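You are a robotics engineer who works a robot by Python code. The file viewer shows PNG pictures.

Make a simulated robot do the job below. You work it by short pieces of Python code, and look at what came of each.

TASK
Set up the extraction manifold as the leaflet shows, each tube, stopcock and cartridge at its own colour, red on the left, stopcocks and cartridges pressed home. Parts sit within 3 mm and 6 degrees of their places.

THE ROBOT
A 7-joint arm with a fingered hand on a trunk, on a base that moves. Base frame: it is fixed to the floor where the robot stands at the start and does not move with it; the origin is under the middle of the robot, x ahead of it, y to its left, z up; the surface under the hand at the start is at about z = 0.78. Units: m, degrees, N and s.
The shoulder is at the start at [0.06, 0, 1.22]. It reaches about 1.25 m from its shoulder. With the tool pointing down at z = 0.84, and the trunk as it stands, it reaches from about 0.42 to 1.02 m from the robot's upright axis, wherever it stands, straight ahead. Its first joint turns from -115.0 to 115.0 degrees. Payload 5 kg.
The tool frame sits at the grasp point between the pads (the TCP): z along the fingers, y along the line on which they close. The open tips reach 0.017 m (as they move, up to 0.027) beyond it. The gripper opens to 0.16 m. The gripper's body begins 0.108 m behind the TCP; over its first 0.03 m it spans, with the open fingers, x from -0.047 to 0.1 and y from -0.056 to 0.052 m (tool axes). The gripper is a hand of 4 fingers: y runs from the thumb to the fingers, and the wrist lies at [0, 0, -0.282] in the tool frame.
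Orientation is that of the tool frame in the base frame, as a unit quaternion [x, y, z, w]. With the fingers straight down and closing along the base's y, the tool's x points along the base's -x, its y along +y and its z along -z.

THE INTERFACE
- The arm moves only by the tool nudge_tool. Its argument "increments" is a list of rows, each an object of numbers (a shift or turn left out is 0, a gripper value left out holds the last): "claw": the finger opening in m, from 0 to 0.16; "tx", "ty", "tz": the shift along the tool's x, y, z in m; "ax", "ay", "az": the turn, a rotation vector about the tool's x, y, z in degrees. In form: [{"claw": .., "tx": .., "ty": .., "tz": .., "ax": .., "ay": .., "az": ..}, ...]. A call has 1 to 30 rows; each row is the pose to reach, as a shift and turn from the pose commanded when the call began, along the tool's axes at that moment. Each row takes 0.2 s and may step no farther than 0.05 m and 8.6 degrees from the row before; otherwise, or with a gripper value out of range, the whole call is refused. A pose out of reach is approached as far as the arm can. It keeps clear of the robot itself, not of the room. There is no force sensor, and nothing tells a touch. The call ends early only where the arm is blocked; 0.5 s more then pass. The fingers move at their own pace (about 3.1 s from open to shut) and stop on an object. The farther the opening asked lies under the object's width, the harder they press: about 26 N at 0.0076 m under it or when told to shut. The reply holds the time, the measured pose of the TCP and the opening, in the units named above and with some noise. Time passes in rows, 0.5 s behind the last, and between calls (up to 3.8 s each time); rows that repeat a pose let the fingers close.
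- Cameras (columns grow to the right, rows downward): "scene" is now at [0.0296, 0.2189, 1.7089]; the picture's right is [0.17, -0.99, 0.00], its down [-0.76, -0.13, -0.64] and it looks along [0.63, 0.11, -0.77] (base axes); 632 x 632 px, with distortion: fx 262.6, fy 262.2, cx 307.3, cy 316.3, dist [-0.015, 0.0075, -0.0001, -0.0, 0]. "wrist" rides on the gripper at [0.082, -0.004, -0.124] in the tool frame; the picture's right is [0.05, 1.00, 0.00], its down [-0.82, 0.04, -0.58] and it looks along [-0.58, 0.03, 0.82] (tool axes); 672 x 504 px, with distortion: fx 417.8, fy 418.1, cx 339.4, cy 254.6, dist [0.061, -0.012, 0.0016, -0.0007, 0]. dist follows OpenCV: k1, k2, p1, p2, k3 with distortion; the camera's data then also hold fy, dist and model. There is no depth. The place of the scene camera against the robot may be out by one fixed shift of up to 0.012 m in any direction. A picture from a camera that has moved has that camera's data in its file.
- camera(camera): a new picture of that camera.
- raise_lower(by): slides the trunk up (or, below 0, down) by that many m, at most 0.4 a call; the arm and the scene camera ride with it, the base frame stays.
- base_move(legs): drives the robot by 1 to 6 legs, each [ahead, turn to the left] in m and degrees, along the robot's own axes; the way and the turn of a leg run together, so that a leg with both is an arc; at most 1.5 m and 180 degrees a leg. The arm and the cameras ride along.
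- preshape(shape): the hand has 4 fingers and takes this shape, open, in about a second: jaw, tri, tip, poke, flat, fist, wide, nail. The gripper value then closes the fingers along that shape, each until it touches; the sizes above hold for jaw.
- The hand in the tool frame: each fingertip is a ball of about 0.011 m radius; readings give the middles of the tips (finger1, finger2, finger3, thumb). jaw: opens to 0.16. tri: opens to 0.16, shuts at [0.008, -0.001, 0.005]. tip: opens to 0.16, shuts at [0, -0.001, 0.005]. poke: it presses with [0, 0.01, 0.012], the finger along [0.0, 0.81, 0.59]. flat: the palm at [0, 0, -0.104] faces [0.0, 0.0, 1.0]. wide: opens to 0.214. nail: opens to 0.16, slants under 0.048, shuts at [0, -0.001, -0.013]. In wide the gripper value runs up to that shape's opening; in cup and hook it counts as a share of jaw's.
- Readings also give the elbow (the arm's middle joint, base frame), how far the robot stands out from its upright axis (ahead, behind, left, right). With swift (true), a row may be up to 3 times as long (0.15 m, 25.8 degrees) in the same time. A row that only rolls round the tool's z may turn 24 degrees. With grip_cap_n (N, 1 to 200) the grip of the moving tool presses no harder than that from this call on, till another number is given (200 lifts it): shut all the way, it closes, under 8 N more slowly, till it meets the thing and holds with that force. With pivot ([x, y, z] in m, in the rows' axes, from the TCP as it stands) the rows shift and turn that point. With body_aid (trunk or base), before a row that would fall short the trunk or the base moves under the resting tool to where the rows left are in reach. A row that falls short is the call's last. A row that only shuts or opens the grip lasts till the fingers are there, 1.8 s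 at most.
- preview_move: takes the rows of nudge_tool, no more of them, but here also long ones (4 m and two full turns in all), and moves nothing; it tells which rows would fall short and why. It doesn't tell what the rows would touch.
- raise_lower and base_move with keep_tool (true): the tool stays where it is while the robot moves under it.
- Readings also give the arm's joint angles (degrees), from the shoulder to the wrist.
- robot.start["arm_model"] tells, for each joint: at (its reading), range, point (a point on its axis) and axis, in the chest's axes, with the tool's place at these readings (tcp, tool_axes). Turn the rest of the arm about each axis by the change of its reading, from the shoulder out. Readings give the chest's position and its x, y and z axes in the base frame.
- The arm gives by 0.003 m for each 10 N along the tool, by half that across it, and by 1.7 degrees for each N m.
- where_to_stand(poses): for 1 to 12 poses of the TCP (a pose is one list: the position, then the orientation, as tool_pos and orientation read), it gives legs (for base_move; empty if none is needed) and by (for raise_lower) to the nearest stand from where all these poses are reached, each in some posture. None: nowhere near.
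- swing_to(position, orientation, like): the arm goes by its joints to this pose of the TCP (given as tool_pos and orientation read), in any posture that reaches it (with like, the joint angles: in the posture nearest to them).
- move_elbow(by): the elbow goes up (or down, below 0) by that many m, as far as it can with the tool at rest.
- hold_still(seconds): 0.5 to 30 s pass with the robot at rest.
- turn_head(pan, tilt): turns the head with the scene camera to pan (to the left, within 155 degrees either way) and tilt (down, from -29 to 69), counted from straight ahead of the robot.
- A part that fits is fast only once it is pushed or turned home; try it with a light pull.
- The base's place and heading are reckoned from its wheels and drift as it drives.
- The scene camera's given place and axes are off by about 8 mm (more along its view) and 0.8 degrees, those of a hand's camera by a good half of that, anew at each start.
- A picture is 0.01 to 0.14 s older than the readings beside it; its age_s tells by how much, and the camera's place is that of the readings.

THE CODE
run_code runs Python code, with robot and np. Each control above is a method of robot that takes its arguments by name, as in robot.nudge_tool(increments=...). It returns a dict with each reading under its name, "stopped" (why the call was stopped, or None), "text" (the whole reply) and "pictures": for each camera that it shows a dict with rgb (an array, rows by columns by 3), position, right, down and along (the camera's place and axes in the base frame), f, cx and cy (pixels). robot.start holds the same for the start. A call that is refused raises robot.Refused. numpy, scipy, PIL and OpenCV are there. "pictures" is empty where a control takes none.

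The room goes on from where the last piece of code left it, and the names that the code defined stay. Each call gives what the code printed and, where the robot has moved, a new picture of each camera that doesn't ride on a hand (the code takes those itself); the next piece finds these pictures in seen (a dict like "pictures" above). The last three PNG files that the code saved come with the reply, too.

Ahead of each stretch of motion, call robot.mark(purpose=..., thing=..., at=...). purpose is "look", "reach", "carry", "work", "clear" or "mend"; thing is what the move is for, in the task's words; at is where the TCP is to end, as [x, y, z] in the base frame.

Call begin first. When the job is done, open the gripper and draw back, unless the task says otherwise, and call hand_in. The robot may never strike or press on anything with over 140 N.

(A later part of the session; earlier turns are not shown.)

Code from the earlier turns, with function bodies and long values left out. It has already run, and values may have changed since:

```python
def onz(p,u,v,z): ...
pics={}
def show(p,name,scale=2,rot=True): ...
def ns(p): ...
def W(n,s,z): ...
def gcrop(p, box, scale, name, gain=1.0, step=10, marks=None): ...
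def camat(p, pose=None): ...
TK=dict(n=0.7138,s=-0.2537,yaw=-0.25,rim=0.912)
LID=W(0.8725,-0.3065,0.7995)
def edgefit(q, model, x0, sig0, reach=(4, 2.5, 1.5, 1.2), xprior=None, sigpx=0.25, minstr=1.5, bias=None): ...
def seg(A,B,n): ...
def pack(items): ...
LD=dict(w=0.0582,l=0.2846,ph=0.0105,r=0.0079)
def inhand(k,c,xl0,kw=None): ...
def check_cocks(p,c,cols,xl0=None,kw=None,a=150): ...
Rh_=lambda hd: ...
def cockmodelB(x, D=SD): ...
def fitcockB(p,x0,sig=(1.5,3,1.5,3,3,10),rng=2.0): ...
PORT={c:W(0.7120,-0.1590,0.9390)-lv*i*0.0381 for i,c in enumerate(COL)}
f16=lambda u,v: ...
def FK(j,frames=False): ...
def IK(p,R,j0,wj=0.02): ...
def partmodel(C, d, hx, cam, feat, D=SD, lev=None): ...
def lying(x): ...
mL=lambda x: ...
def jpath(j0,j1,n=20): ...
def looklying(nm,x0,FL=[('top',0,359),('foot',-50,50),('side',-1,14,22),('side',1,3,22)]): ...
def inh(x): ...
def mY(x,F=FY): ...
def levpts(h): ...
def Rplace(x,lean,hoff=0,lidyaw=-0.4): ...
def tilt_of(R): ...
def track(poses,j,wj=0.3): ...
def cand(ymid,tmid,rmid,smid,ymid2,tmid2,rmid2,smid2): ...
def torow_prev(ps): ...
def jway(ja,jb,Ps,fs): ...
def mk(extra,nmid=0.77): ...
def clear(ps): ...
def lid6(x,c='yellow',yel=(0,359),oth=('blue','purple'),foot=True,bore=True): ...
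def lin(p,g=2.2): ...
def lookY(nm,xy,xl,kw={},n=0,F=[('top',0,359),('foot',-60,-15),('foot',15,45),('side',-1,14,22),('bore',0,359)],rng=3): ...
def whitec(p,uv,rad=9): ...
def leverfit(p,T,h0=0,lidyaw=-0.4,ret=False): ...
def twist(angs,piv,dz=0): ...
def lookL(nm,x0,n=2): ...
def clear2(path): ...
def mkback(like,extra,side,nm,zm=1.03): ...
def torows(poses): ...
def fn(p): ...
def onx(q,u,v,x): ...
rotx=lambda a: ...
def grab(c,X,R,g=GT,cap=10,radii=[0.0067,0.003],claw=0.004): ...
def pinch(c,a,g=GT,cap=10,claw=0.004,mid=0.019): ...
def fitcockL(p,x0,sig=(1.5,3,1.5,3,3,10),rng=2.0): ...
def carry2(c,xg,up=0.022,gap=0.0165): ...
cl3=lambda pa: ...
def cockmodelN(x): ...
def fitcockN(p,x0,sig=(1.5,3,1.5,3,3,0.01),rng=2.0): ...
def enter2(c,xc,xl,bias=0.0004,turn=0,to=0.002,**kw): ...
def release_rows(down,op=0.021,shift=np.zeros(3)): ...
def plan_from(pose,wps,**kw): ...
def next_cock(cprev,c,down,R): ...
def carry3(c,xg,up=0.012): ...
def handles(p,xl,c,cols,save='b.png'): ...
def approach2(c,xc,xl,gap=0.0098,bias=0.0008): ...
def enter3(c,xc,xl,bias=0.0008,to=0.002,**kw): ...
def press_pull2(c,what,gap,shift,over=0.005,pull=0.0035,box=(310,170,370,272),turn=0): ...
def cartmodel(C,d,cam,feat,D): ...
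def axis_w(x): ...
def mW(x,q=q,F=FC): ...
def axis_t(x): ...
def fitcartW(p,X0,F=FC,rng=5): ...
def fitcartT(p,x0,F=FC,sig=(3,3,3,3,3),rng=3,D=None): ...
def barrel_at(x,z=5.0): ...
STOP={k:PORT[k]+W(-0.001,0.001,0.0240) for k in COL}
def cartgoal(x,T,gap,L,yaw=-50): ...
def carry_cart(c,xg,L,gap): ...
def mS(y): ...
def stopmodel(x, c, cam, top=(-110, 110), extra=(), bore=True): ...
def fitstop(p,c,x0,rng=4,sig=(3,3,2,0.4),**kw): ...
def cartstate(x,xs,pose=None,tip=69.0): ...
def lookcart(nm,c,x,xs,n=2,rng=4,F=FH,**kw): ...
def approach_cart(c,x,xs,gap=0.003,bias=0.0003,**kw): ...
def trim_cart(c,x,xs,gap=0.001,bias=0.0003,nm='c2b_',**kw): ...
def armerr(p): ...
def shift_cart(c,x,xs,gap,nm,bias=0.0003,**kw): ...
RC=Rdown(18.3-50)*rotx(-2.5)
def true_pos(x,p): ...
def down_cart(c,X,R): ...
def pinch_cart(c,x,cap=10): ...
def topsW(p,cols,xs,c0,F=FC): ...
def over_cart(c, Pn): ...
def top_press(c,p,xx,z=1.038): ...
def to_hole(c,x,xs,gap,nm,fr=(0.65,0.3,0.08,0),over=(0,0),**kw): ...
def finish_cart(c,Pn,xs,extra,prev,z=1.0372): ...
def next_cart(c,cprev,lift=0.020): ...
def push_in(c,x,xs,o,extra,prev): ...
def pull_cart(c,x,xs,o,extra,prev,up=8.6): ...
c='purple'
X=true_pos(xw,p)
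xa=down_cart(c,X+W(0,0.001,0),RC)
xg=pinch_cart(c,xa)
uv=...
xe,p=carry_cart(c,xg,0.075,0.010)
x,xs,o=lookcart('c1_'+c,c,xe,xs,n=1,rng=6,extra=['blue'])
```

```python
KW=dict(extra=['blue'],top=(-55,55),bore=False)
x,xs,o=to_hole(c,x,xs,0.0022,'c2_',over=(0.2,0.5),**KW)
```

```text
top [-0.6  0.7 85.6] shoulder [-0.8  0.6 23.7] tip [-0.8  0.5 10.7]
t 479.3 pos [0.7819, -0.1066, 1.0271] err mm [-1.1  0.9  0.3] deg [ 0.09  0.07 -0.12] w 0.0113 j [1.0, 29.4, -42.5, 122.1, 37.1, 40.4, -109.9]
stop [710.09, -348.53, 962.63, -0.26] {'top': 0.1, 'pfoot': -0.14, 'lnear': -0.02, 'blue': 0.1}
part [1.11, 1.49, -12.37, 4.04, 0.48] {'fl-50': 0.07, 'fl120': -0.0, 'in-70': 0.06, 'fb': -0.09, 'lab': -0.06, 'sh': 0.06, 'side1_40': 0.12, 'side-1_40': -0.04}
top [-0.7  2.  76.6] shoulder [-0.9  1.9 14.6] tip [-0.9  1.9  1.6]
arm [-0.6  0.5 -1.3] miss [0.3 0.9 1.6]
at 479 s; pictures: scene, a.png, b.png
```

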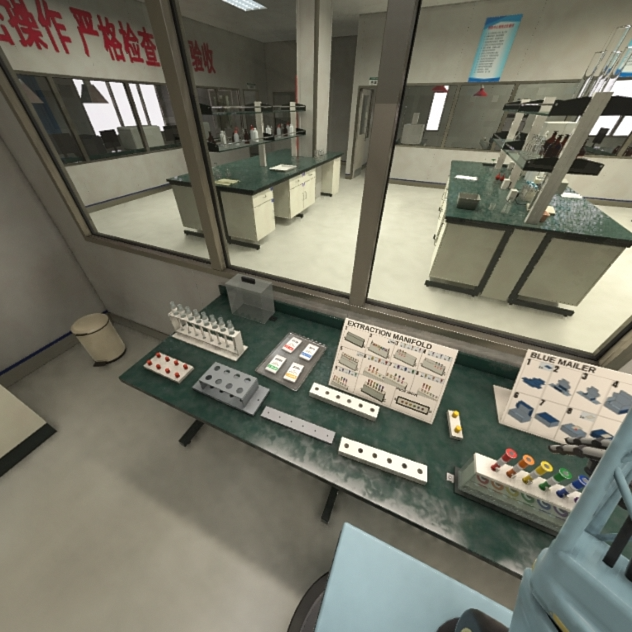

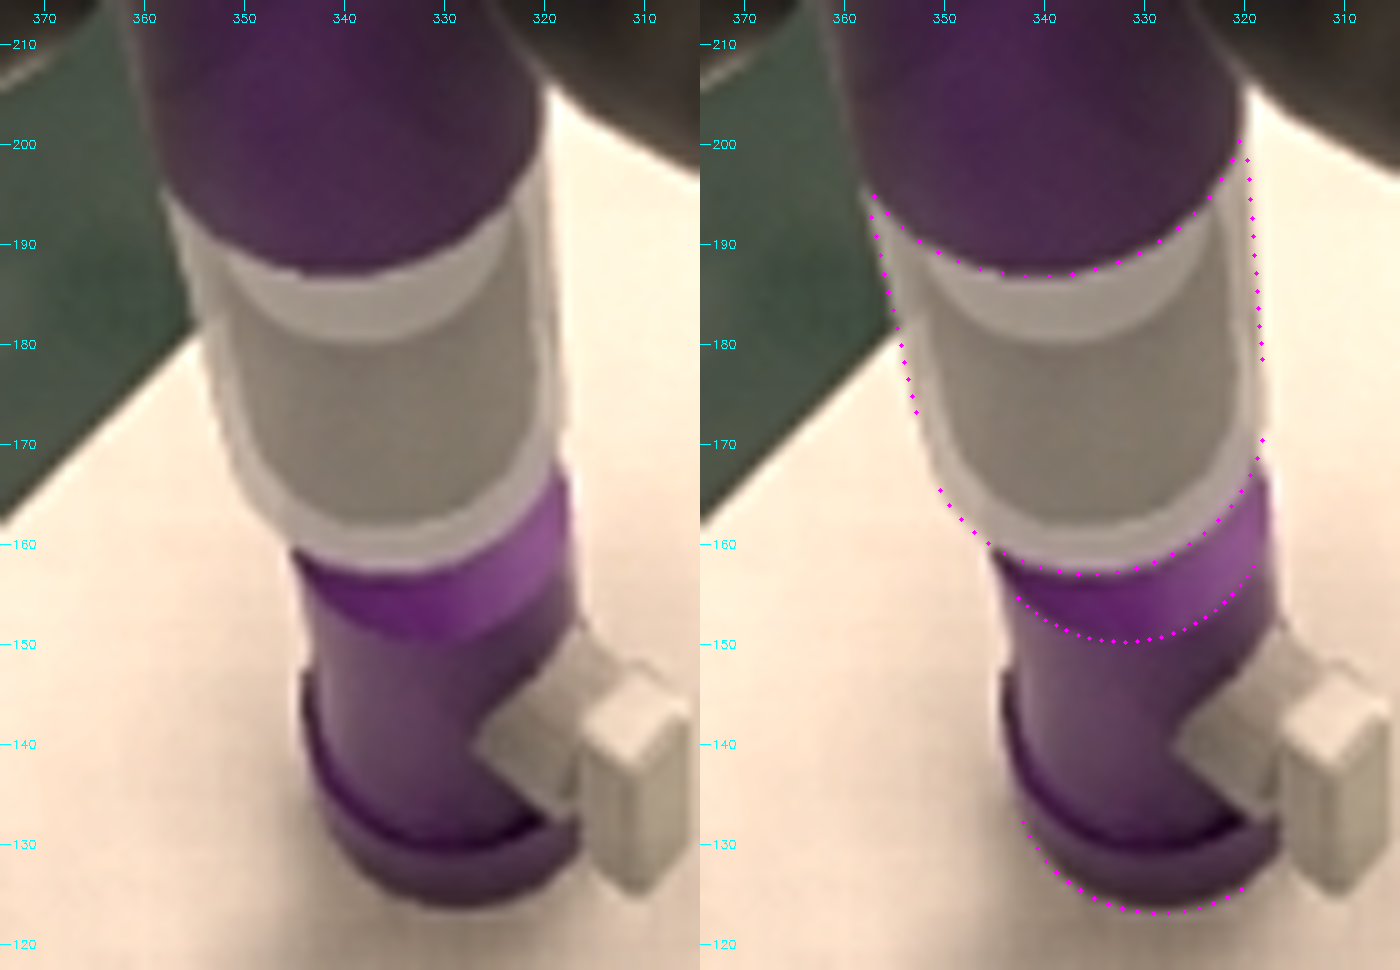

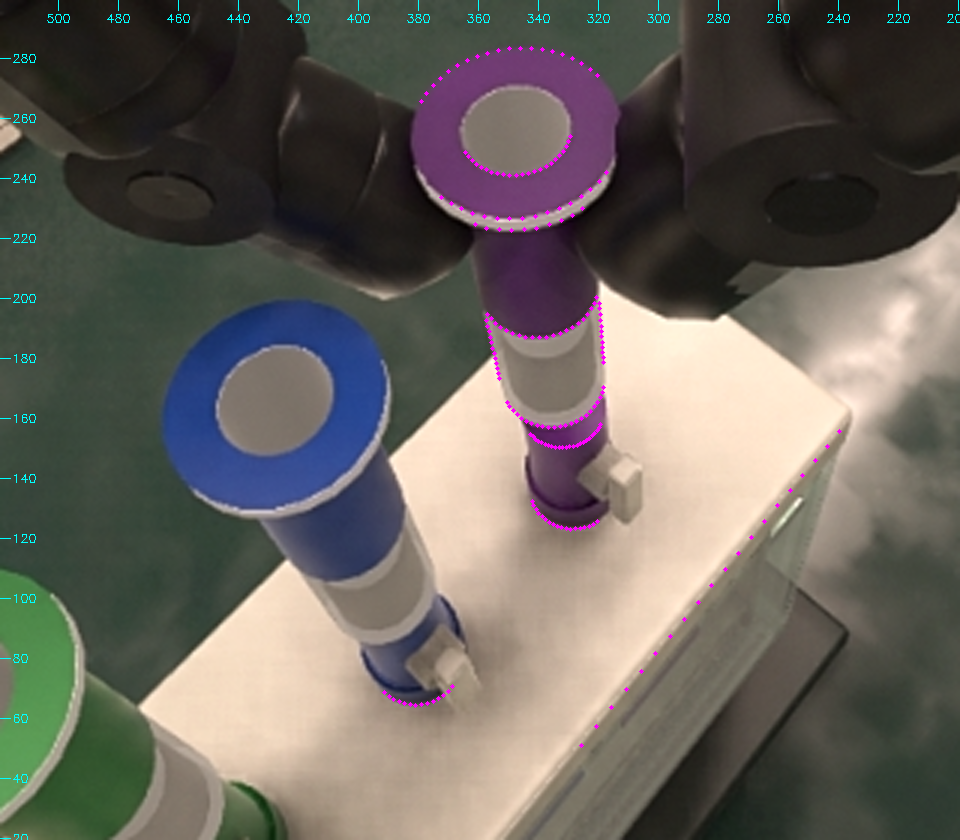

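```python
P0,D,x,xs,o=push_in(c,x,xs,o,['blue'],'blue')
```

```text
t 480.9 pos [0.7809, -0.1077, 1.0152] err mm [-2.1  0.8  2.6] deg [-0.2  -0.09 -0.02] w 0.0116 j [1.5, 30.5, -42.2, 122.4, 38.9, 39.6, -111.6]
stop [710.25, -348.11, 959.87, -0.31] {'pfoot': 0.01, 'lnear': -0.01, 'blue': 0.02}
part [1.12, 1.87, -14.38, 4.01, 0.52] {'fl-50': 0.03, 'fl120': 0.01, 'in-70': -0.01, 'fb': 0.05, 'lab': -0.08, 'sh': 0.1, 'side1_40': 0.11, 'side-1_40': -0.07}
top [-1.   0.8 67.2] shoulder [-1.2  0.8  5.2] tip [-1.2  0.8 -7.8]
arm [-1.7 -0.8  3.8]
blue [-0.41 -0.37 67.34  0.43  0.58] {'fl0': 0.07, 'in-70': 0.01, 'fb': -0.03, 'lab': 0.04, 'side1_20': 0.35, 'side-1_20': -0.42} [0.05 0.02 0.09 0.06 0.05]
purple [-1.02  0.8  67.19  0.19  0.07] {'fl0': 0.02, 'in-70': 0.02, 'fb': 0.05, 'lab': 0.03, 'side1_20': 0.2, 'side-1_20': 1.0} [0.06 0.05 0.1  0.07 0.07]
at 481 s; pictures: scene, a.png, b.png
```

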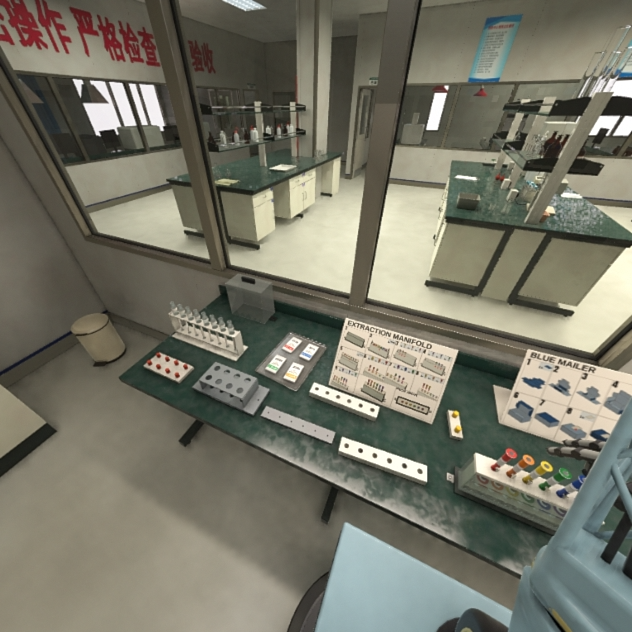

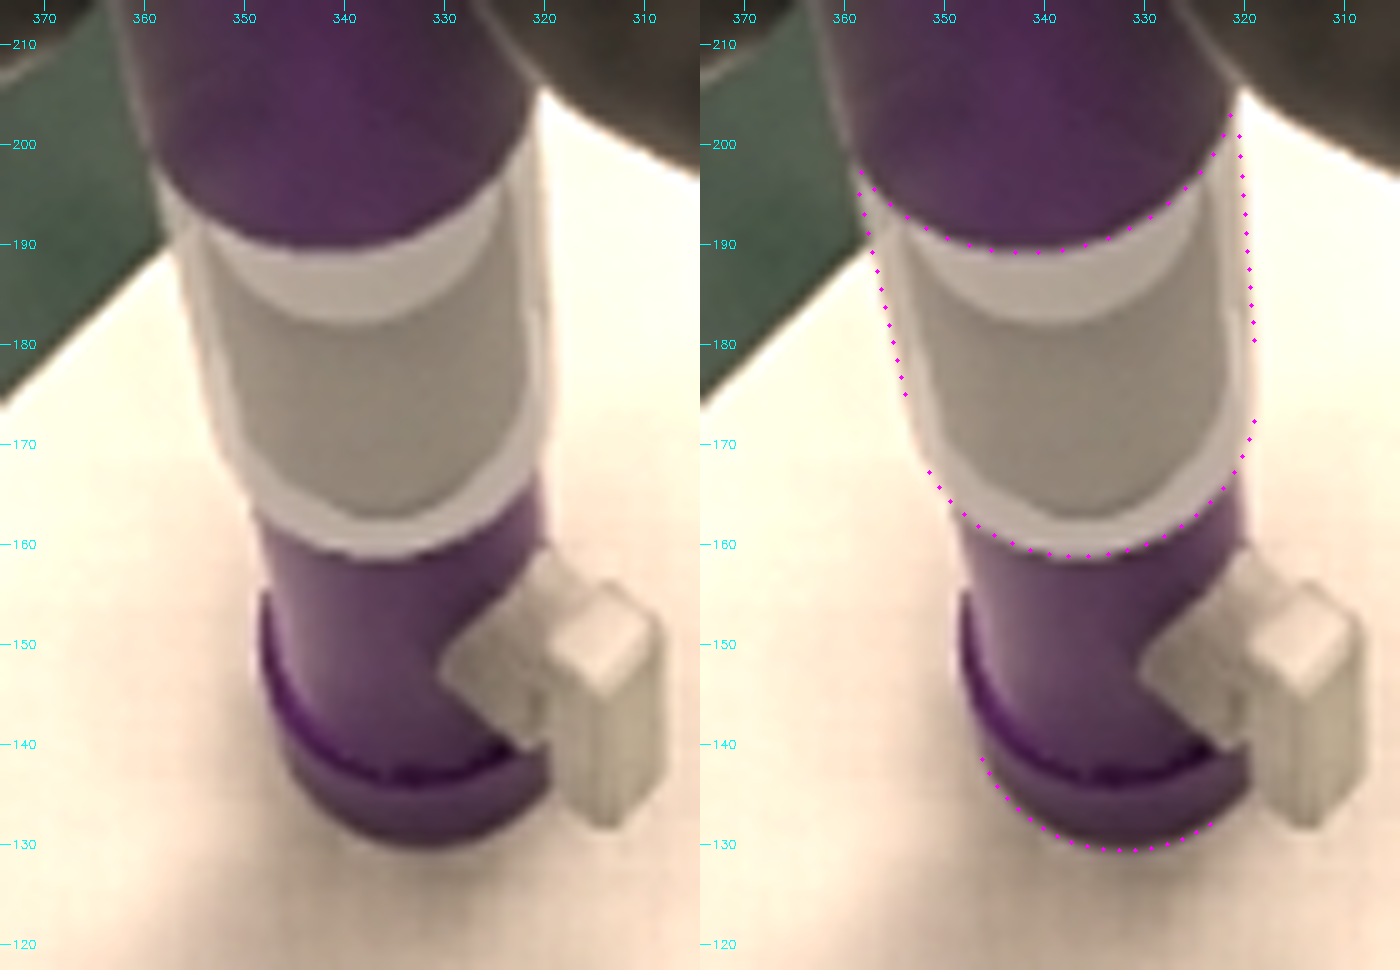

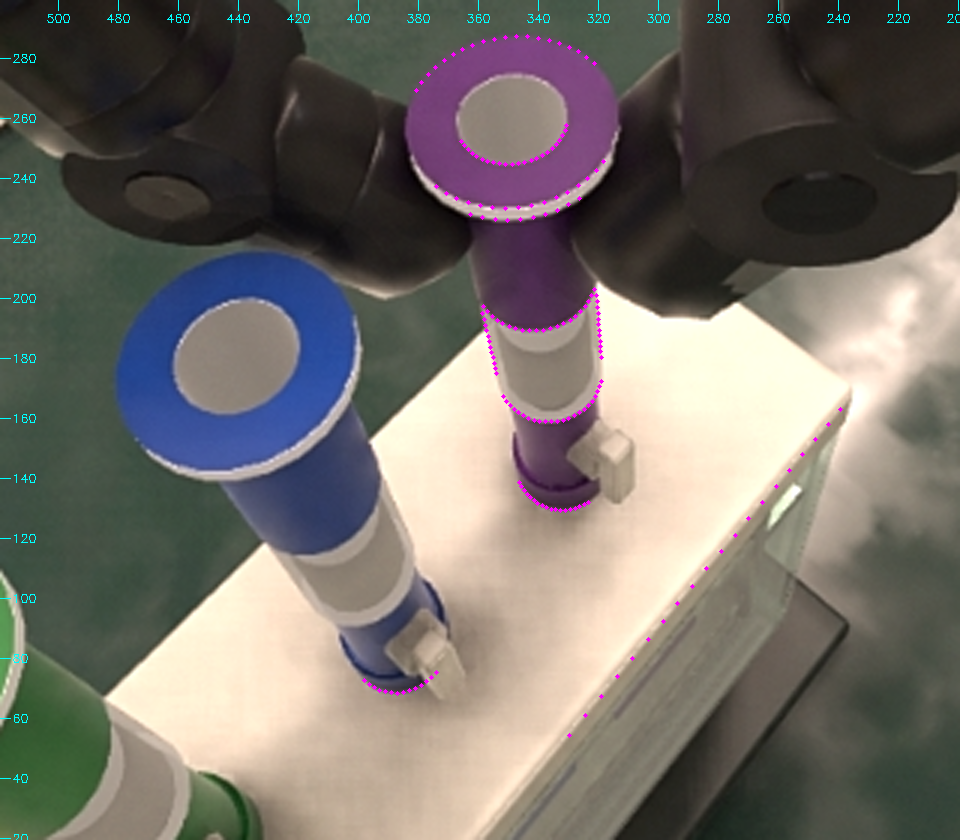

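```python
Pn,x,xs,o=pull_cart(c,x,xs,o,['blue'],'blue',up=8.4)
```

```text
lean fix [ 0.  0. -0.]
t 482.0 pos [0.7836, -0.1082, 1.0196] err mm [ 0.6  0.3 -1.4] deg [-0.02  0.1  -0.13] w 0.0111 j [1.3, 30.2, -42.4, 122.2, 38.3, 40.1, -111.0]
stop [709.73, -348.01, 965.91, -0.15] {'pfoot': -0.04, 'lnear': -0.02, 'blue': 0.03}
part [0.99, 1.47, -12.14, 3.96, 1.06] {'fl-50': 0.06, 'fl120': 0.01, 'in-70': 0.05, 'fb': -0.07, 'lab': -0.11, 'sh': 0.1, 'side1_40': 0.15, 'side-1_40': -0.11}
top [-0.6  0.4 67.3] shoulder [-1.1  0.9  5.3] tip [-1.2  1.  -7.7]
arm [ 0.4  0.3 -1.4]
blue [-0.65  0.21 67.25  0.15  0.45] {'fl0': 0.07, 'in-70': 0.03, 'fb': -0.09, 'lab': 0.05, 'side1_20': 0.27, 'side-1_20': -0.27} [0.05 0.02 0.1  0.06 0.05]
purple [-0.56  0.41 67.22  0.42  0.66] {'fl0': 0.02, 'in-70': 0.03, 'fb': -0.12, 'lab': -0.03, 'side1_20': -0.97, 'side-1_20': 0.1} [0.06 0.05 0.11 0.07 0.07]
at 482 s; pictures: scene, a.png, b.png
```

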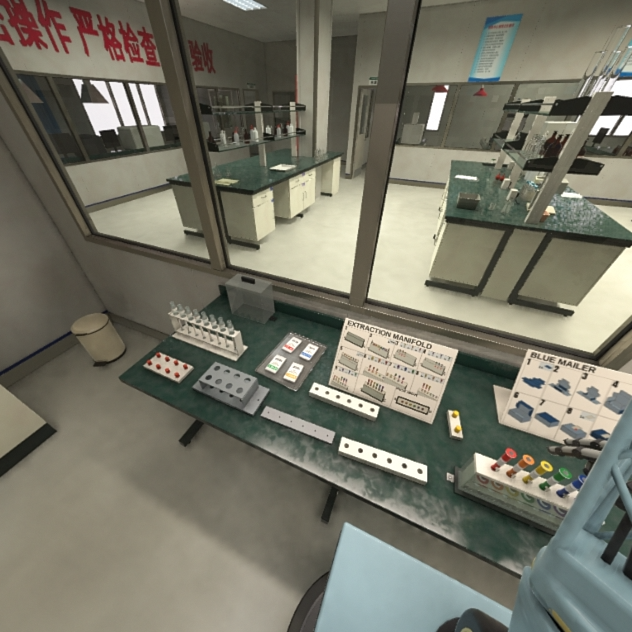

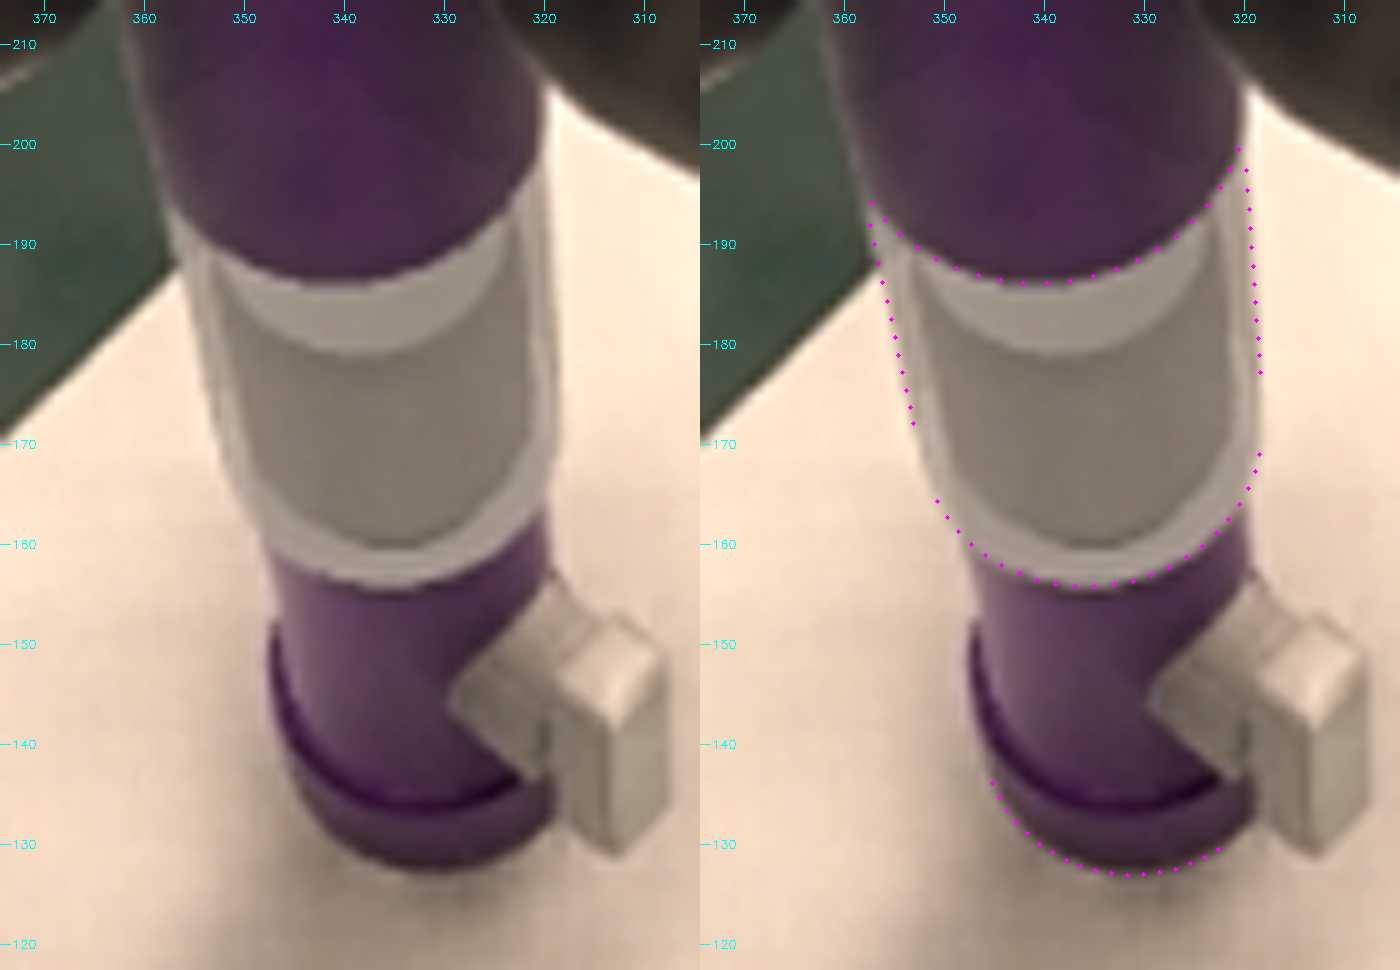

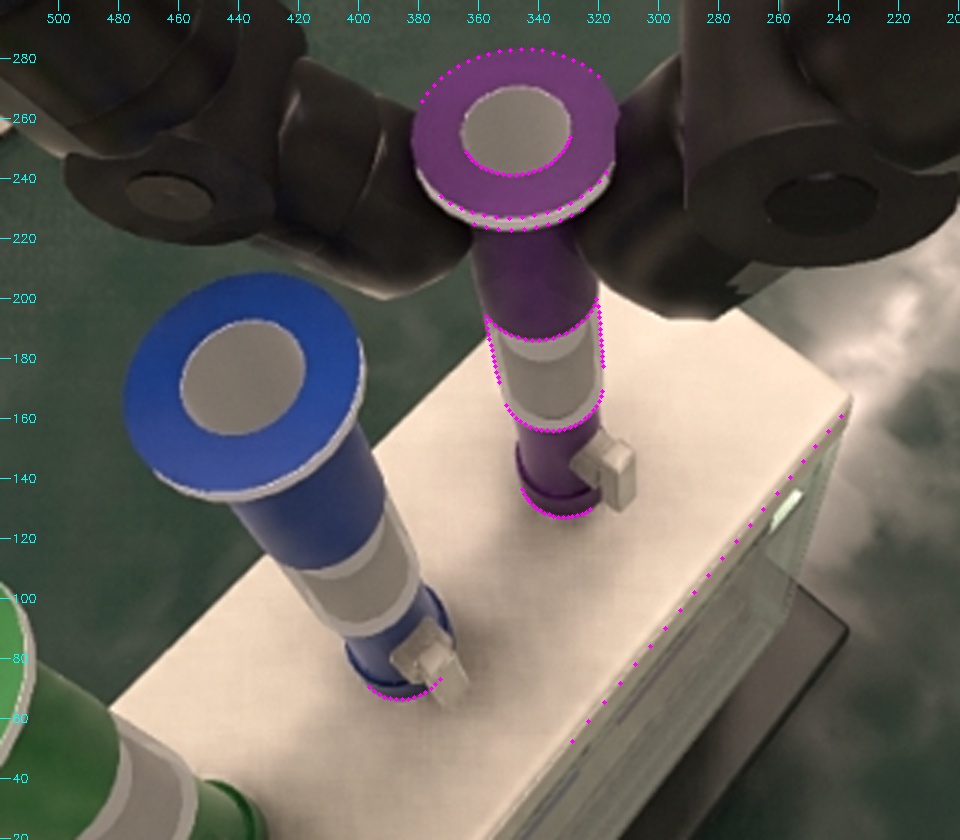

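```python
import types
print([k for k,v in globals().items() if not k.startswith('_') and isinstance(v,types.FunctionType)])
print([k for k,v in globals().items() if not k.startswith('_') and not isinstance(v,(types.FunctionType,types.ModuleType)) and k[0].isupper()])
print(LD); print({k:(ns(v)*1e3).round(1).tolist() for k,v in PORT.items()})
print(list(pics.keys()))
show(pics['c6_purple'],'a.png',2,True)
```

```text
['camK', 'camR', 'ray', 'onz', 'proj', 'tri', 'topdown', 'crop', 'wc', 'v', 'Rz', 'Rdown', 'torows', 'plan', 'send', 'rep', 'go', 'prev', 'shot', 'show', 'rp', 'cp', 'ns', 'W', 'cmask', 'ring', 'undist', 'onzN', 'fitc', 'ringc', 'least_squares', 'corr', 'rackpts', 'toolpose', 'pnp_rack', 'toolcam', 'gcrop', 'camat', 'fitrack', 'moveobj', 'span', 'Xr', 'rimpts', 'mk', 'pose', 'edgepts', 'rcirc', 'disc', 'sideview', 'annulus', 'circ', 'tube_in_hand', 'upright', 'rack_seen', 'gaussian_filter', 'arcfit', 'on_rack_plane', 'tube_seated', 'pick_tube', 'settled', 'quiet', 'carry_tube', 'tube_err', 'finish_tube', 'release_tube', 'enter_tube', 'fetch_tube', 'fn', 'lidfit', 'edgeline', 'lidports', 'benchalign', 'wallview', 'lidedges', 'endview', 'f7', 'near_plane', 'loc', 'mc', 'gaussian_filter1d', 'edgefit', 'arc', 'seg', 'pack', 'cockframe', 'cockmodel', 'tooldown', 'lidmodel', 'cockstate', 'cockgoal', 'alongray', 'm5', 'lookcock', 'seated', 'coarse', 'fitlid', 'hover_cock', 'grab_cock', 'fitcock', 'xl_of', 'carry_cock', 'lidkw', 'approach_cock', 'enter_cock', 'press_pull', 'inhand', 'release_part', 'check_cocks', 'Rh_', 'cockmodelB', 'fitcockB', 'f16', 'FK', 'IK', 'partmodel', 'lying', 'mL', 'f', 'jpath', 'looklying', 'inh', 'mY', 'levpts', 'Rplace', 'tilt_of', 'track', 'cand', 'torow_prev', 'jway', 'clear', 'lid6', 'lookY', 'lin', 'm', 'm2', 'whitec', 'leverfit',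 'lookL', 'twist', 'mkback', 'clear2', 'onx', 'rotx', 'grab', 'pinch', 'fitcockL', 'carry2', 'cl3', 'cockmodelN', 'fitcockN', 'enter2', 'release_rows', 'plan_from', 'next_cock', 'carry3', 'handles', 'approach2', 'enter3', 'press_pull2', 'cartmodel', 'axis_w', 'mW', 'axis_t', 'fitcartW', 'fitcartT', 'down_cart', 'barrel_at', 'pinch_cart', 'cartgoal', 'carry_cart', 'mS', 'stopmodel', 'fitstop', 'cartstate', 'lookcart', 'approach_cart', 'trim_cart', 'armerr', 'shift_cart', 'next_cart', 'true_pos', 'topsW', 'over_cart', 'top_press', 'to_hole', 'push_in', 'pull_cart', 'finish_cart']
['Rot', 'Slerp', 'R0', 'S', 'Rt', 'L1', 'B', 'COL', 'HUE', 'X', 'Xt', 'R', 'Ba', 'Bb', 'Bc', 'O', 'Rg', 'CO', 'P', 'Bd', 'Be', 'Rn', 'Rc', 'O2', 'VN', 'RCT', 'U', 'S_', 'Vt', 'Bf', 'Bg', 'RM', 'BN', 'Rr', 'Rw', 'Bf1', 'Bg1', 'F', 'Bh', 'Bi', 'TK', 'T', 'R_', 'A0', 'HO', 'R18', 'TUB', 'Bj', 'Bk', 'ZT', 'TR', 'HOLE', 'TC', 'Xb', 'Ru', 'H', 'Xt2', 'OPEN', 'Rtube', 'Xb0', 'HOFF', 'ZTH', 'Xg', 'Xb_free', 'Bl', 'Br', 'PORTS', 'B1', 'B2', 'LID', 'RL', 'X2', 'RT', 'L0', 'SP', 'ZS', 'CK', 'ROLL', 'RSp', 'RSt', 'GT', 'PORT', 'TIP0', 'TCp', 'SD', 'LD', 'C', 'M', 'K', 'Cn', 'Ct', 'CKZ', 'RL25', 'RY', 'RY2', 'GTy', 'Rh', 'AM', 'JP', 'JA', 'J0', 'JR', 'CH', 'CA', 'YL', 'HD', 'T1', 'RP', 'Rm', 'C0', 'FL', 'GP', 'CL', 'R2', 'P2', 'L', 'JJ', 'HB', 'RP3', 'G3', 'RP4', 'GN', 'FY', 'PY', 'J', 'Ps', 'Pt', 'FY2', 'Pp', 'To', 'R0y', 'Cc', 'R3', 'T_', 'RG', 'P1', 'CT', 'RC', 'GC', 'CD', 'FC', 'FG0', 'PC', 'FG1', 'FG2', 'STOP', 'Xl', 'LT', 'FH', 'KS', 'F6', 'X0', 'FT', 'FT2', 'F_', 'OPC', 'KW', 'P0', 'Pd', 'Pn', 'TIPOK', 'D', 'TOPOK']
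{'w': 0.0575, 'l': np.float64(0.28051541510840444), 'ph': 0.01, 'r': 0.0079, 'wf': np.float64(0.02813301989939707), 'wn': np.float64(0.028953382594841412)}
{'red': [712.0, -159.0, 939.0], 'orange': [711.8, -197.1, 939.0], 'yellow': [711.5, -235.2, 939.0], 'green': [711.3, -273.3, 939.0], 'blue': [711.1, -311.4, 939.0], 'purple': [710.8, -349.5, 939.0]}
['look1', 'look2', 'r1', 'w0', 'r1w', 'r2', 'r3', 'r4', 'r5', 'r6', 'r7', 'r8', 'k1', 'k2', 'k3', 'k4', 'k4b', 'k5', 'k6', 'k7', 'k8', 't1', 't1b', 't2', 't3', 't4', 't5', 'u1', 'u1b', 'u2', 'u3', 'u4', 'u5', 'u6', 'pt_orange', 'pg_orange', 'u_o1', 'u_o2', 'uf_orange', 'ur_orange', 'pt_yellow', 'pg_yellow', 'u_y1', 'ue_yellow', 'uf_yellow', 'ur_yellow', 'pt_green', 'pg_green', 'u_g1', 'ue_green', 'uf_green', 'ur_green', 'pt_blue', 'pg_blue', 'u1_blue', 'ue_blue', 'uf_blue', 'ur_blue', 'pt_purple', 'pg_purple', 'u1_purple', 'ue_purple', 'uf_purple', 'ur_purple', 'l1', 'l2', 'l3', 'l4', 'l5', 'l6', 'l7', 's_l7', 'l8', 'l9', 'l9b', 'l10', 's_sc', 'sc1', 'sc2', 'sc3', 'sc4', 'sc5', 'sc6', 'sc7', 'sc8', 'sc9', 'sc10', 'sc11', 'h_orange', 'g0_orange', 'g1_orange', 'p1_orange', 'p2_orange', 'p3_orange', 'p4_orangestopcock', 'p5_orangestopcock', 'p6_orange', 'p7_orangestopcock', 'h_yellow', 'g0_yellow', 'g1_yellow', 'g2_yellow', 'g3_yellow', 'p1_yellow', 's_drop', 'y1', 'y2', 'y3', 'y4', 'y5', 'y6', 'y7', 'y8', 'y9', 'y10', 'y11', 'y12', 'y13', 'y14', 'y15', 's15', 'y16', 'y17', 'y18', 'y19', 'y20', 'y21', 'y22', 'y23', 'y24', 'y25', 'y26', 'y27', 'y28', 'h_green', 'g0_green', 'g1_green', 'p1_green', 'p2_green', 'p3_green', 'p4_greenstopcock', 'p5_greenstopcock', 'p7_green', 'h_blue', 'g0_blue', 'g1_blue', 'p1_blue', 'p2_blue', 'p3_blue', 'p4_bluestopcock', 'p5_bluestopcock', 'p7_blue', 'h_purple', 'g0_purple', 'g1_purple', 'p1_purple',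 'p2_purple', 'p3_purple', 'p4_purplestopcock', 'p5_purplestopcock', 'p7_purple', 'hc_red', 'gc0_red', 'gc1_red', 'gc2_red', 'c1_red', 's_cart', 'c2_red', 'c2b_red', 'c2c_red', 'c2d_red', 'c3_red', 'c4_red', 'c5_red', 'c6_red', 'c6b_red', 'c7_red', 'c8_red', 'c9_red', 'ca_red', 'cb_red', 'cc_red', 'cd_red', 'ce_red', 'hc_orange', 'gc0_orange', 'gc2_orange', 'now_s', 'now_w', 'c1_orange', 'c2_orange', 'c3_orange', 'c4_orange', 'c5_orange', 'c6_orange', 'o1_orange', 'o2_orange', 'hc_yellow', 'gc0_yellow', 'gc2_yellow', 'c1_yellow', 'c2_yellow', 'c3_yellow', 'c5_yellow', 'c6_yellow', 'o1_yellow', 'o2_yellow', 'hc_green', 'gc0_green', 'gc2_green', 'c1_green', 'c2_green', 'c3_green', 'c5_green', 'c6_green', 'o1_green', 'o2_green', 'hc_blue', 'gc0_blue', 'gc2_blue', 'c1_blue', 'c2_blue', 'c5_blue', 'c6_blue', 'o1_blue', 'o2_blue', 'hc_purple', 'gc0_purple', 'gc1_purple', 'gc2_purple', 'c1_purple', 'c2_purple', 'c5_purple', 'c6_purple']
at 482 s; pictures: a.png
```

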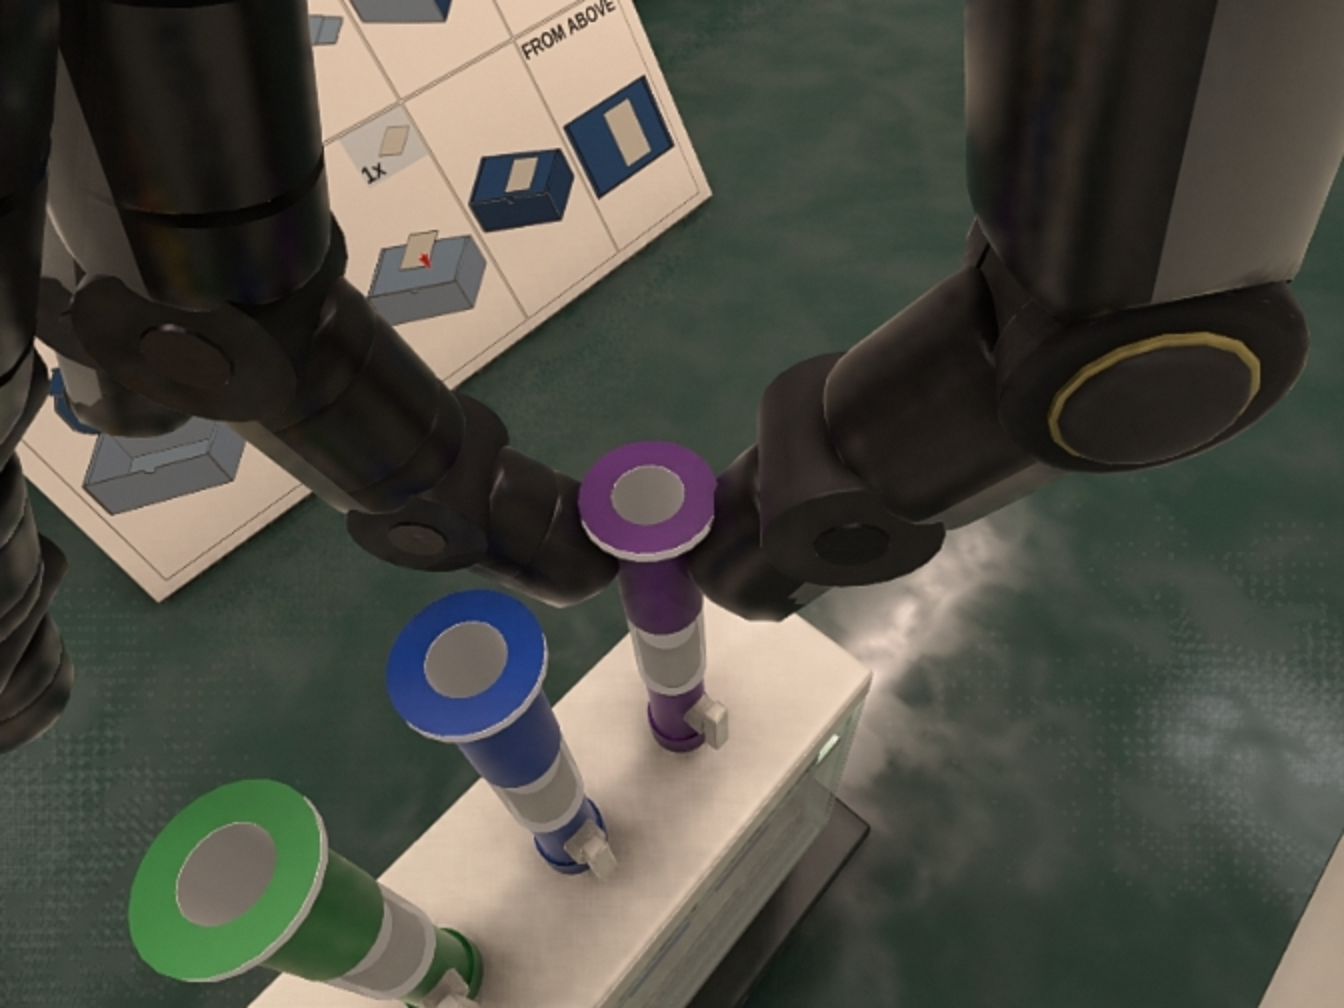

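```python
print('TK',TK, 'ns',ns(TK) if np.size(TK)==3 else None); print('LID',LID)
gcrop(pics['c5_purple'],(220,0,360,180),7,'a.png',1.8,step=10)
gcrop(pics['c4_orange'],(120,0,380,270),4,'b.png',1.8,step=20);
```

```text
TK {'n': 0.7138, 's': -0.2537, 'yaw': -0.25, 'rim': 0.912} ns None
LID [ 0.92461242 -0.01704049  0.7995    ]
at 482 s; pictures: a.png, b.png
```

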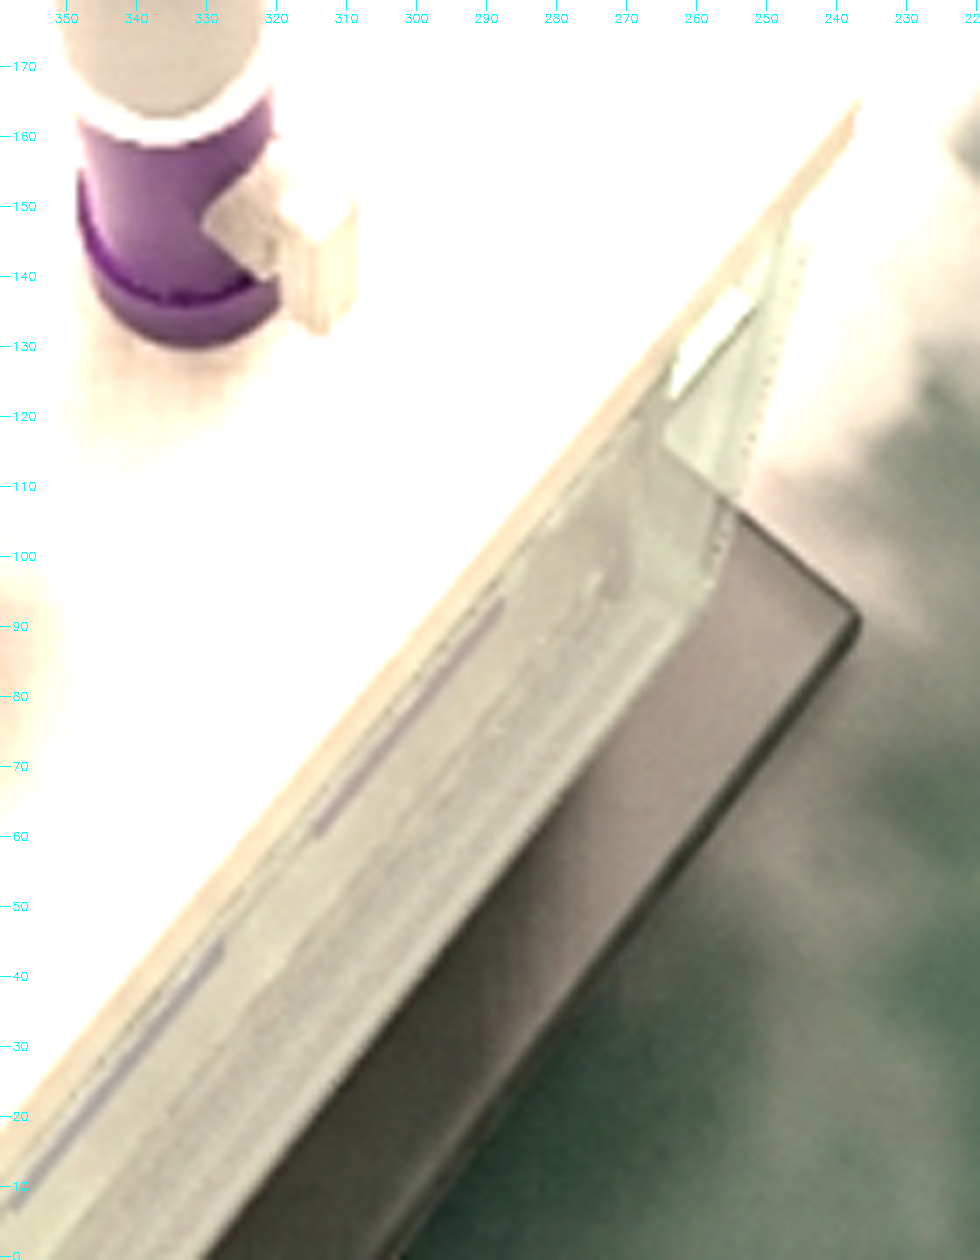

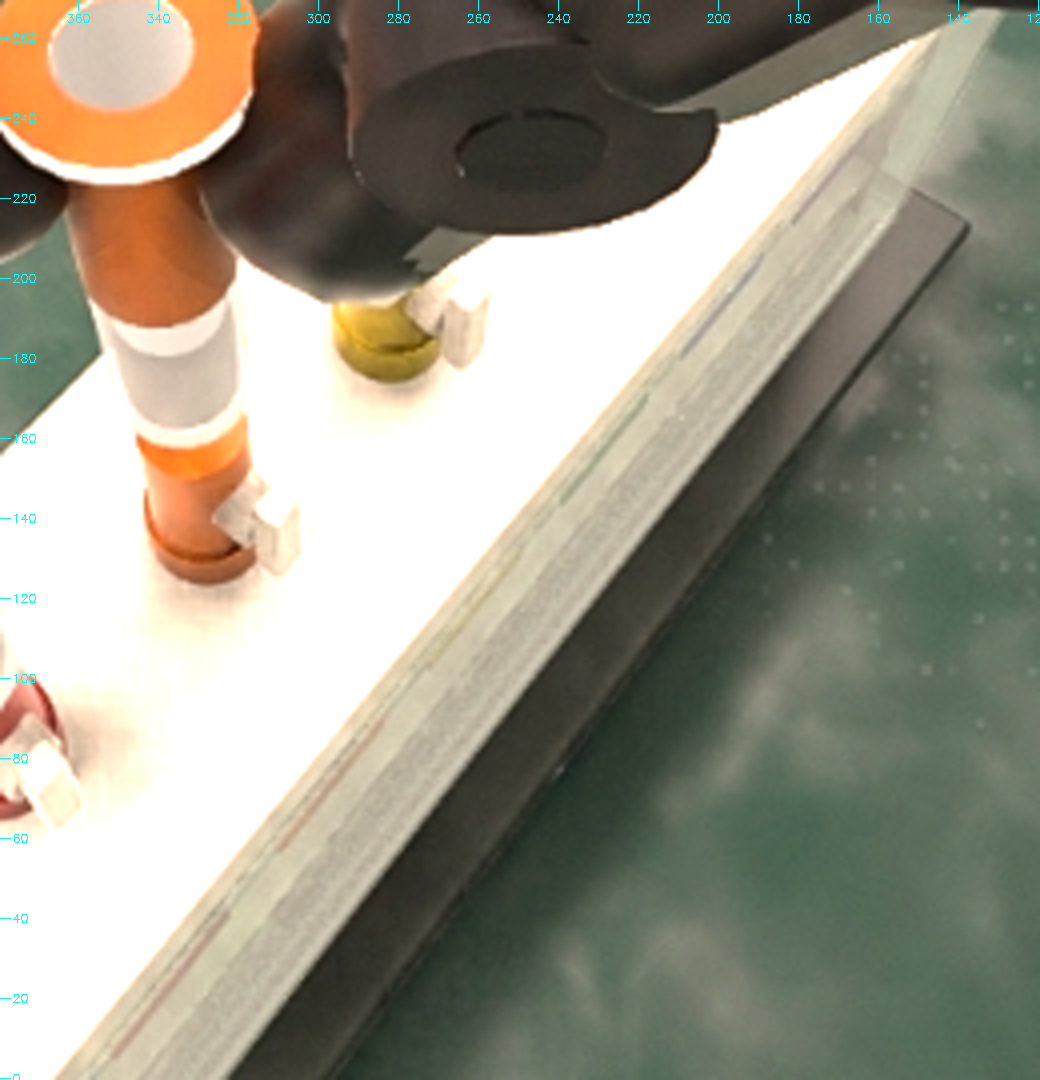

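```python
def linefit(p,n0,z,sr,yaw0=-0.25,rng=6,N=40):
    q=camat(lin(p,1.0)); sm=-0.254
    def m(x): 
        f=lambda s:W(x[0]*1e-3-np.tan(np.radians(x[1]))*(s-sm),s,z)
        return pack([('e',seg(f(sr[0]),f(sr[1]),N))])
    x,inf,uv,sd=edgefit(q,m,[n0,yaw0],[3,1],reach=(2.5,1.5,1.2),minstr=0.8)
    return x,uv,sd
q=camat(pics['c5_purple'])
for z in (0.788,0.793,0.798): print(z,[(ns(onz(q,u,v,z))*1e3).round(1).tolist() for u,v in ((259,93),(329,1),(238,91),(305,1))])
print([(ns(onz(q,u,v,0.9262))*1e3).round(1).tolist() for u,v in ((237,166),(358,21))])
# the glass corner by two views
qa=camat(pics['c4_orange']); 
```

```text
0.788 [[681.3, -389.9, 788.0], [681.0, -307.7, 788.0], [668.6, -399.5, 788.0], [668.7, -319.1, 788.0]]
0.793 [[680.8, -388.5, 793.0], [680.5, -307.5, 793.0], [668.3, -398.1, 793.0], [668.4, -318.7, 793.0]]
0.798 [[680.3, -387.2, 798.0], [680.0, -307.3, 798.0], [668.0, -396.6, 798.0], [668.1, -318.4, 798.0]]
[[681.0, -389.4, 926.2], [681.6, -300.0, 926.2]]
at 482 s; pictures: none, as the robot has not moved
```

```python
gcrop(pics['hc_green'],(150,260,320,504),5,'a.png',2.0,step=10)
show(pics['l9'],'b.png',2,True); show(pics['k8'],'c.png',2,True)
```

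```text
at 482 s; pictures: a.png, b.png, c.png
```

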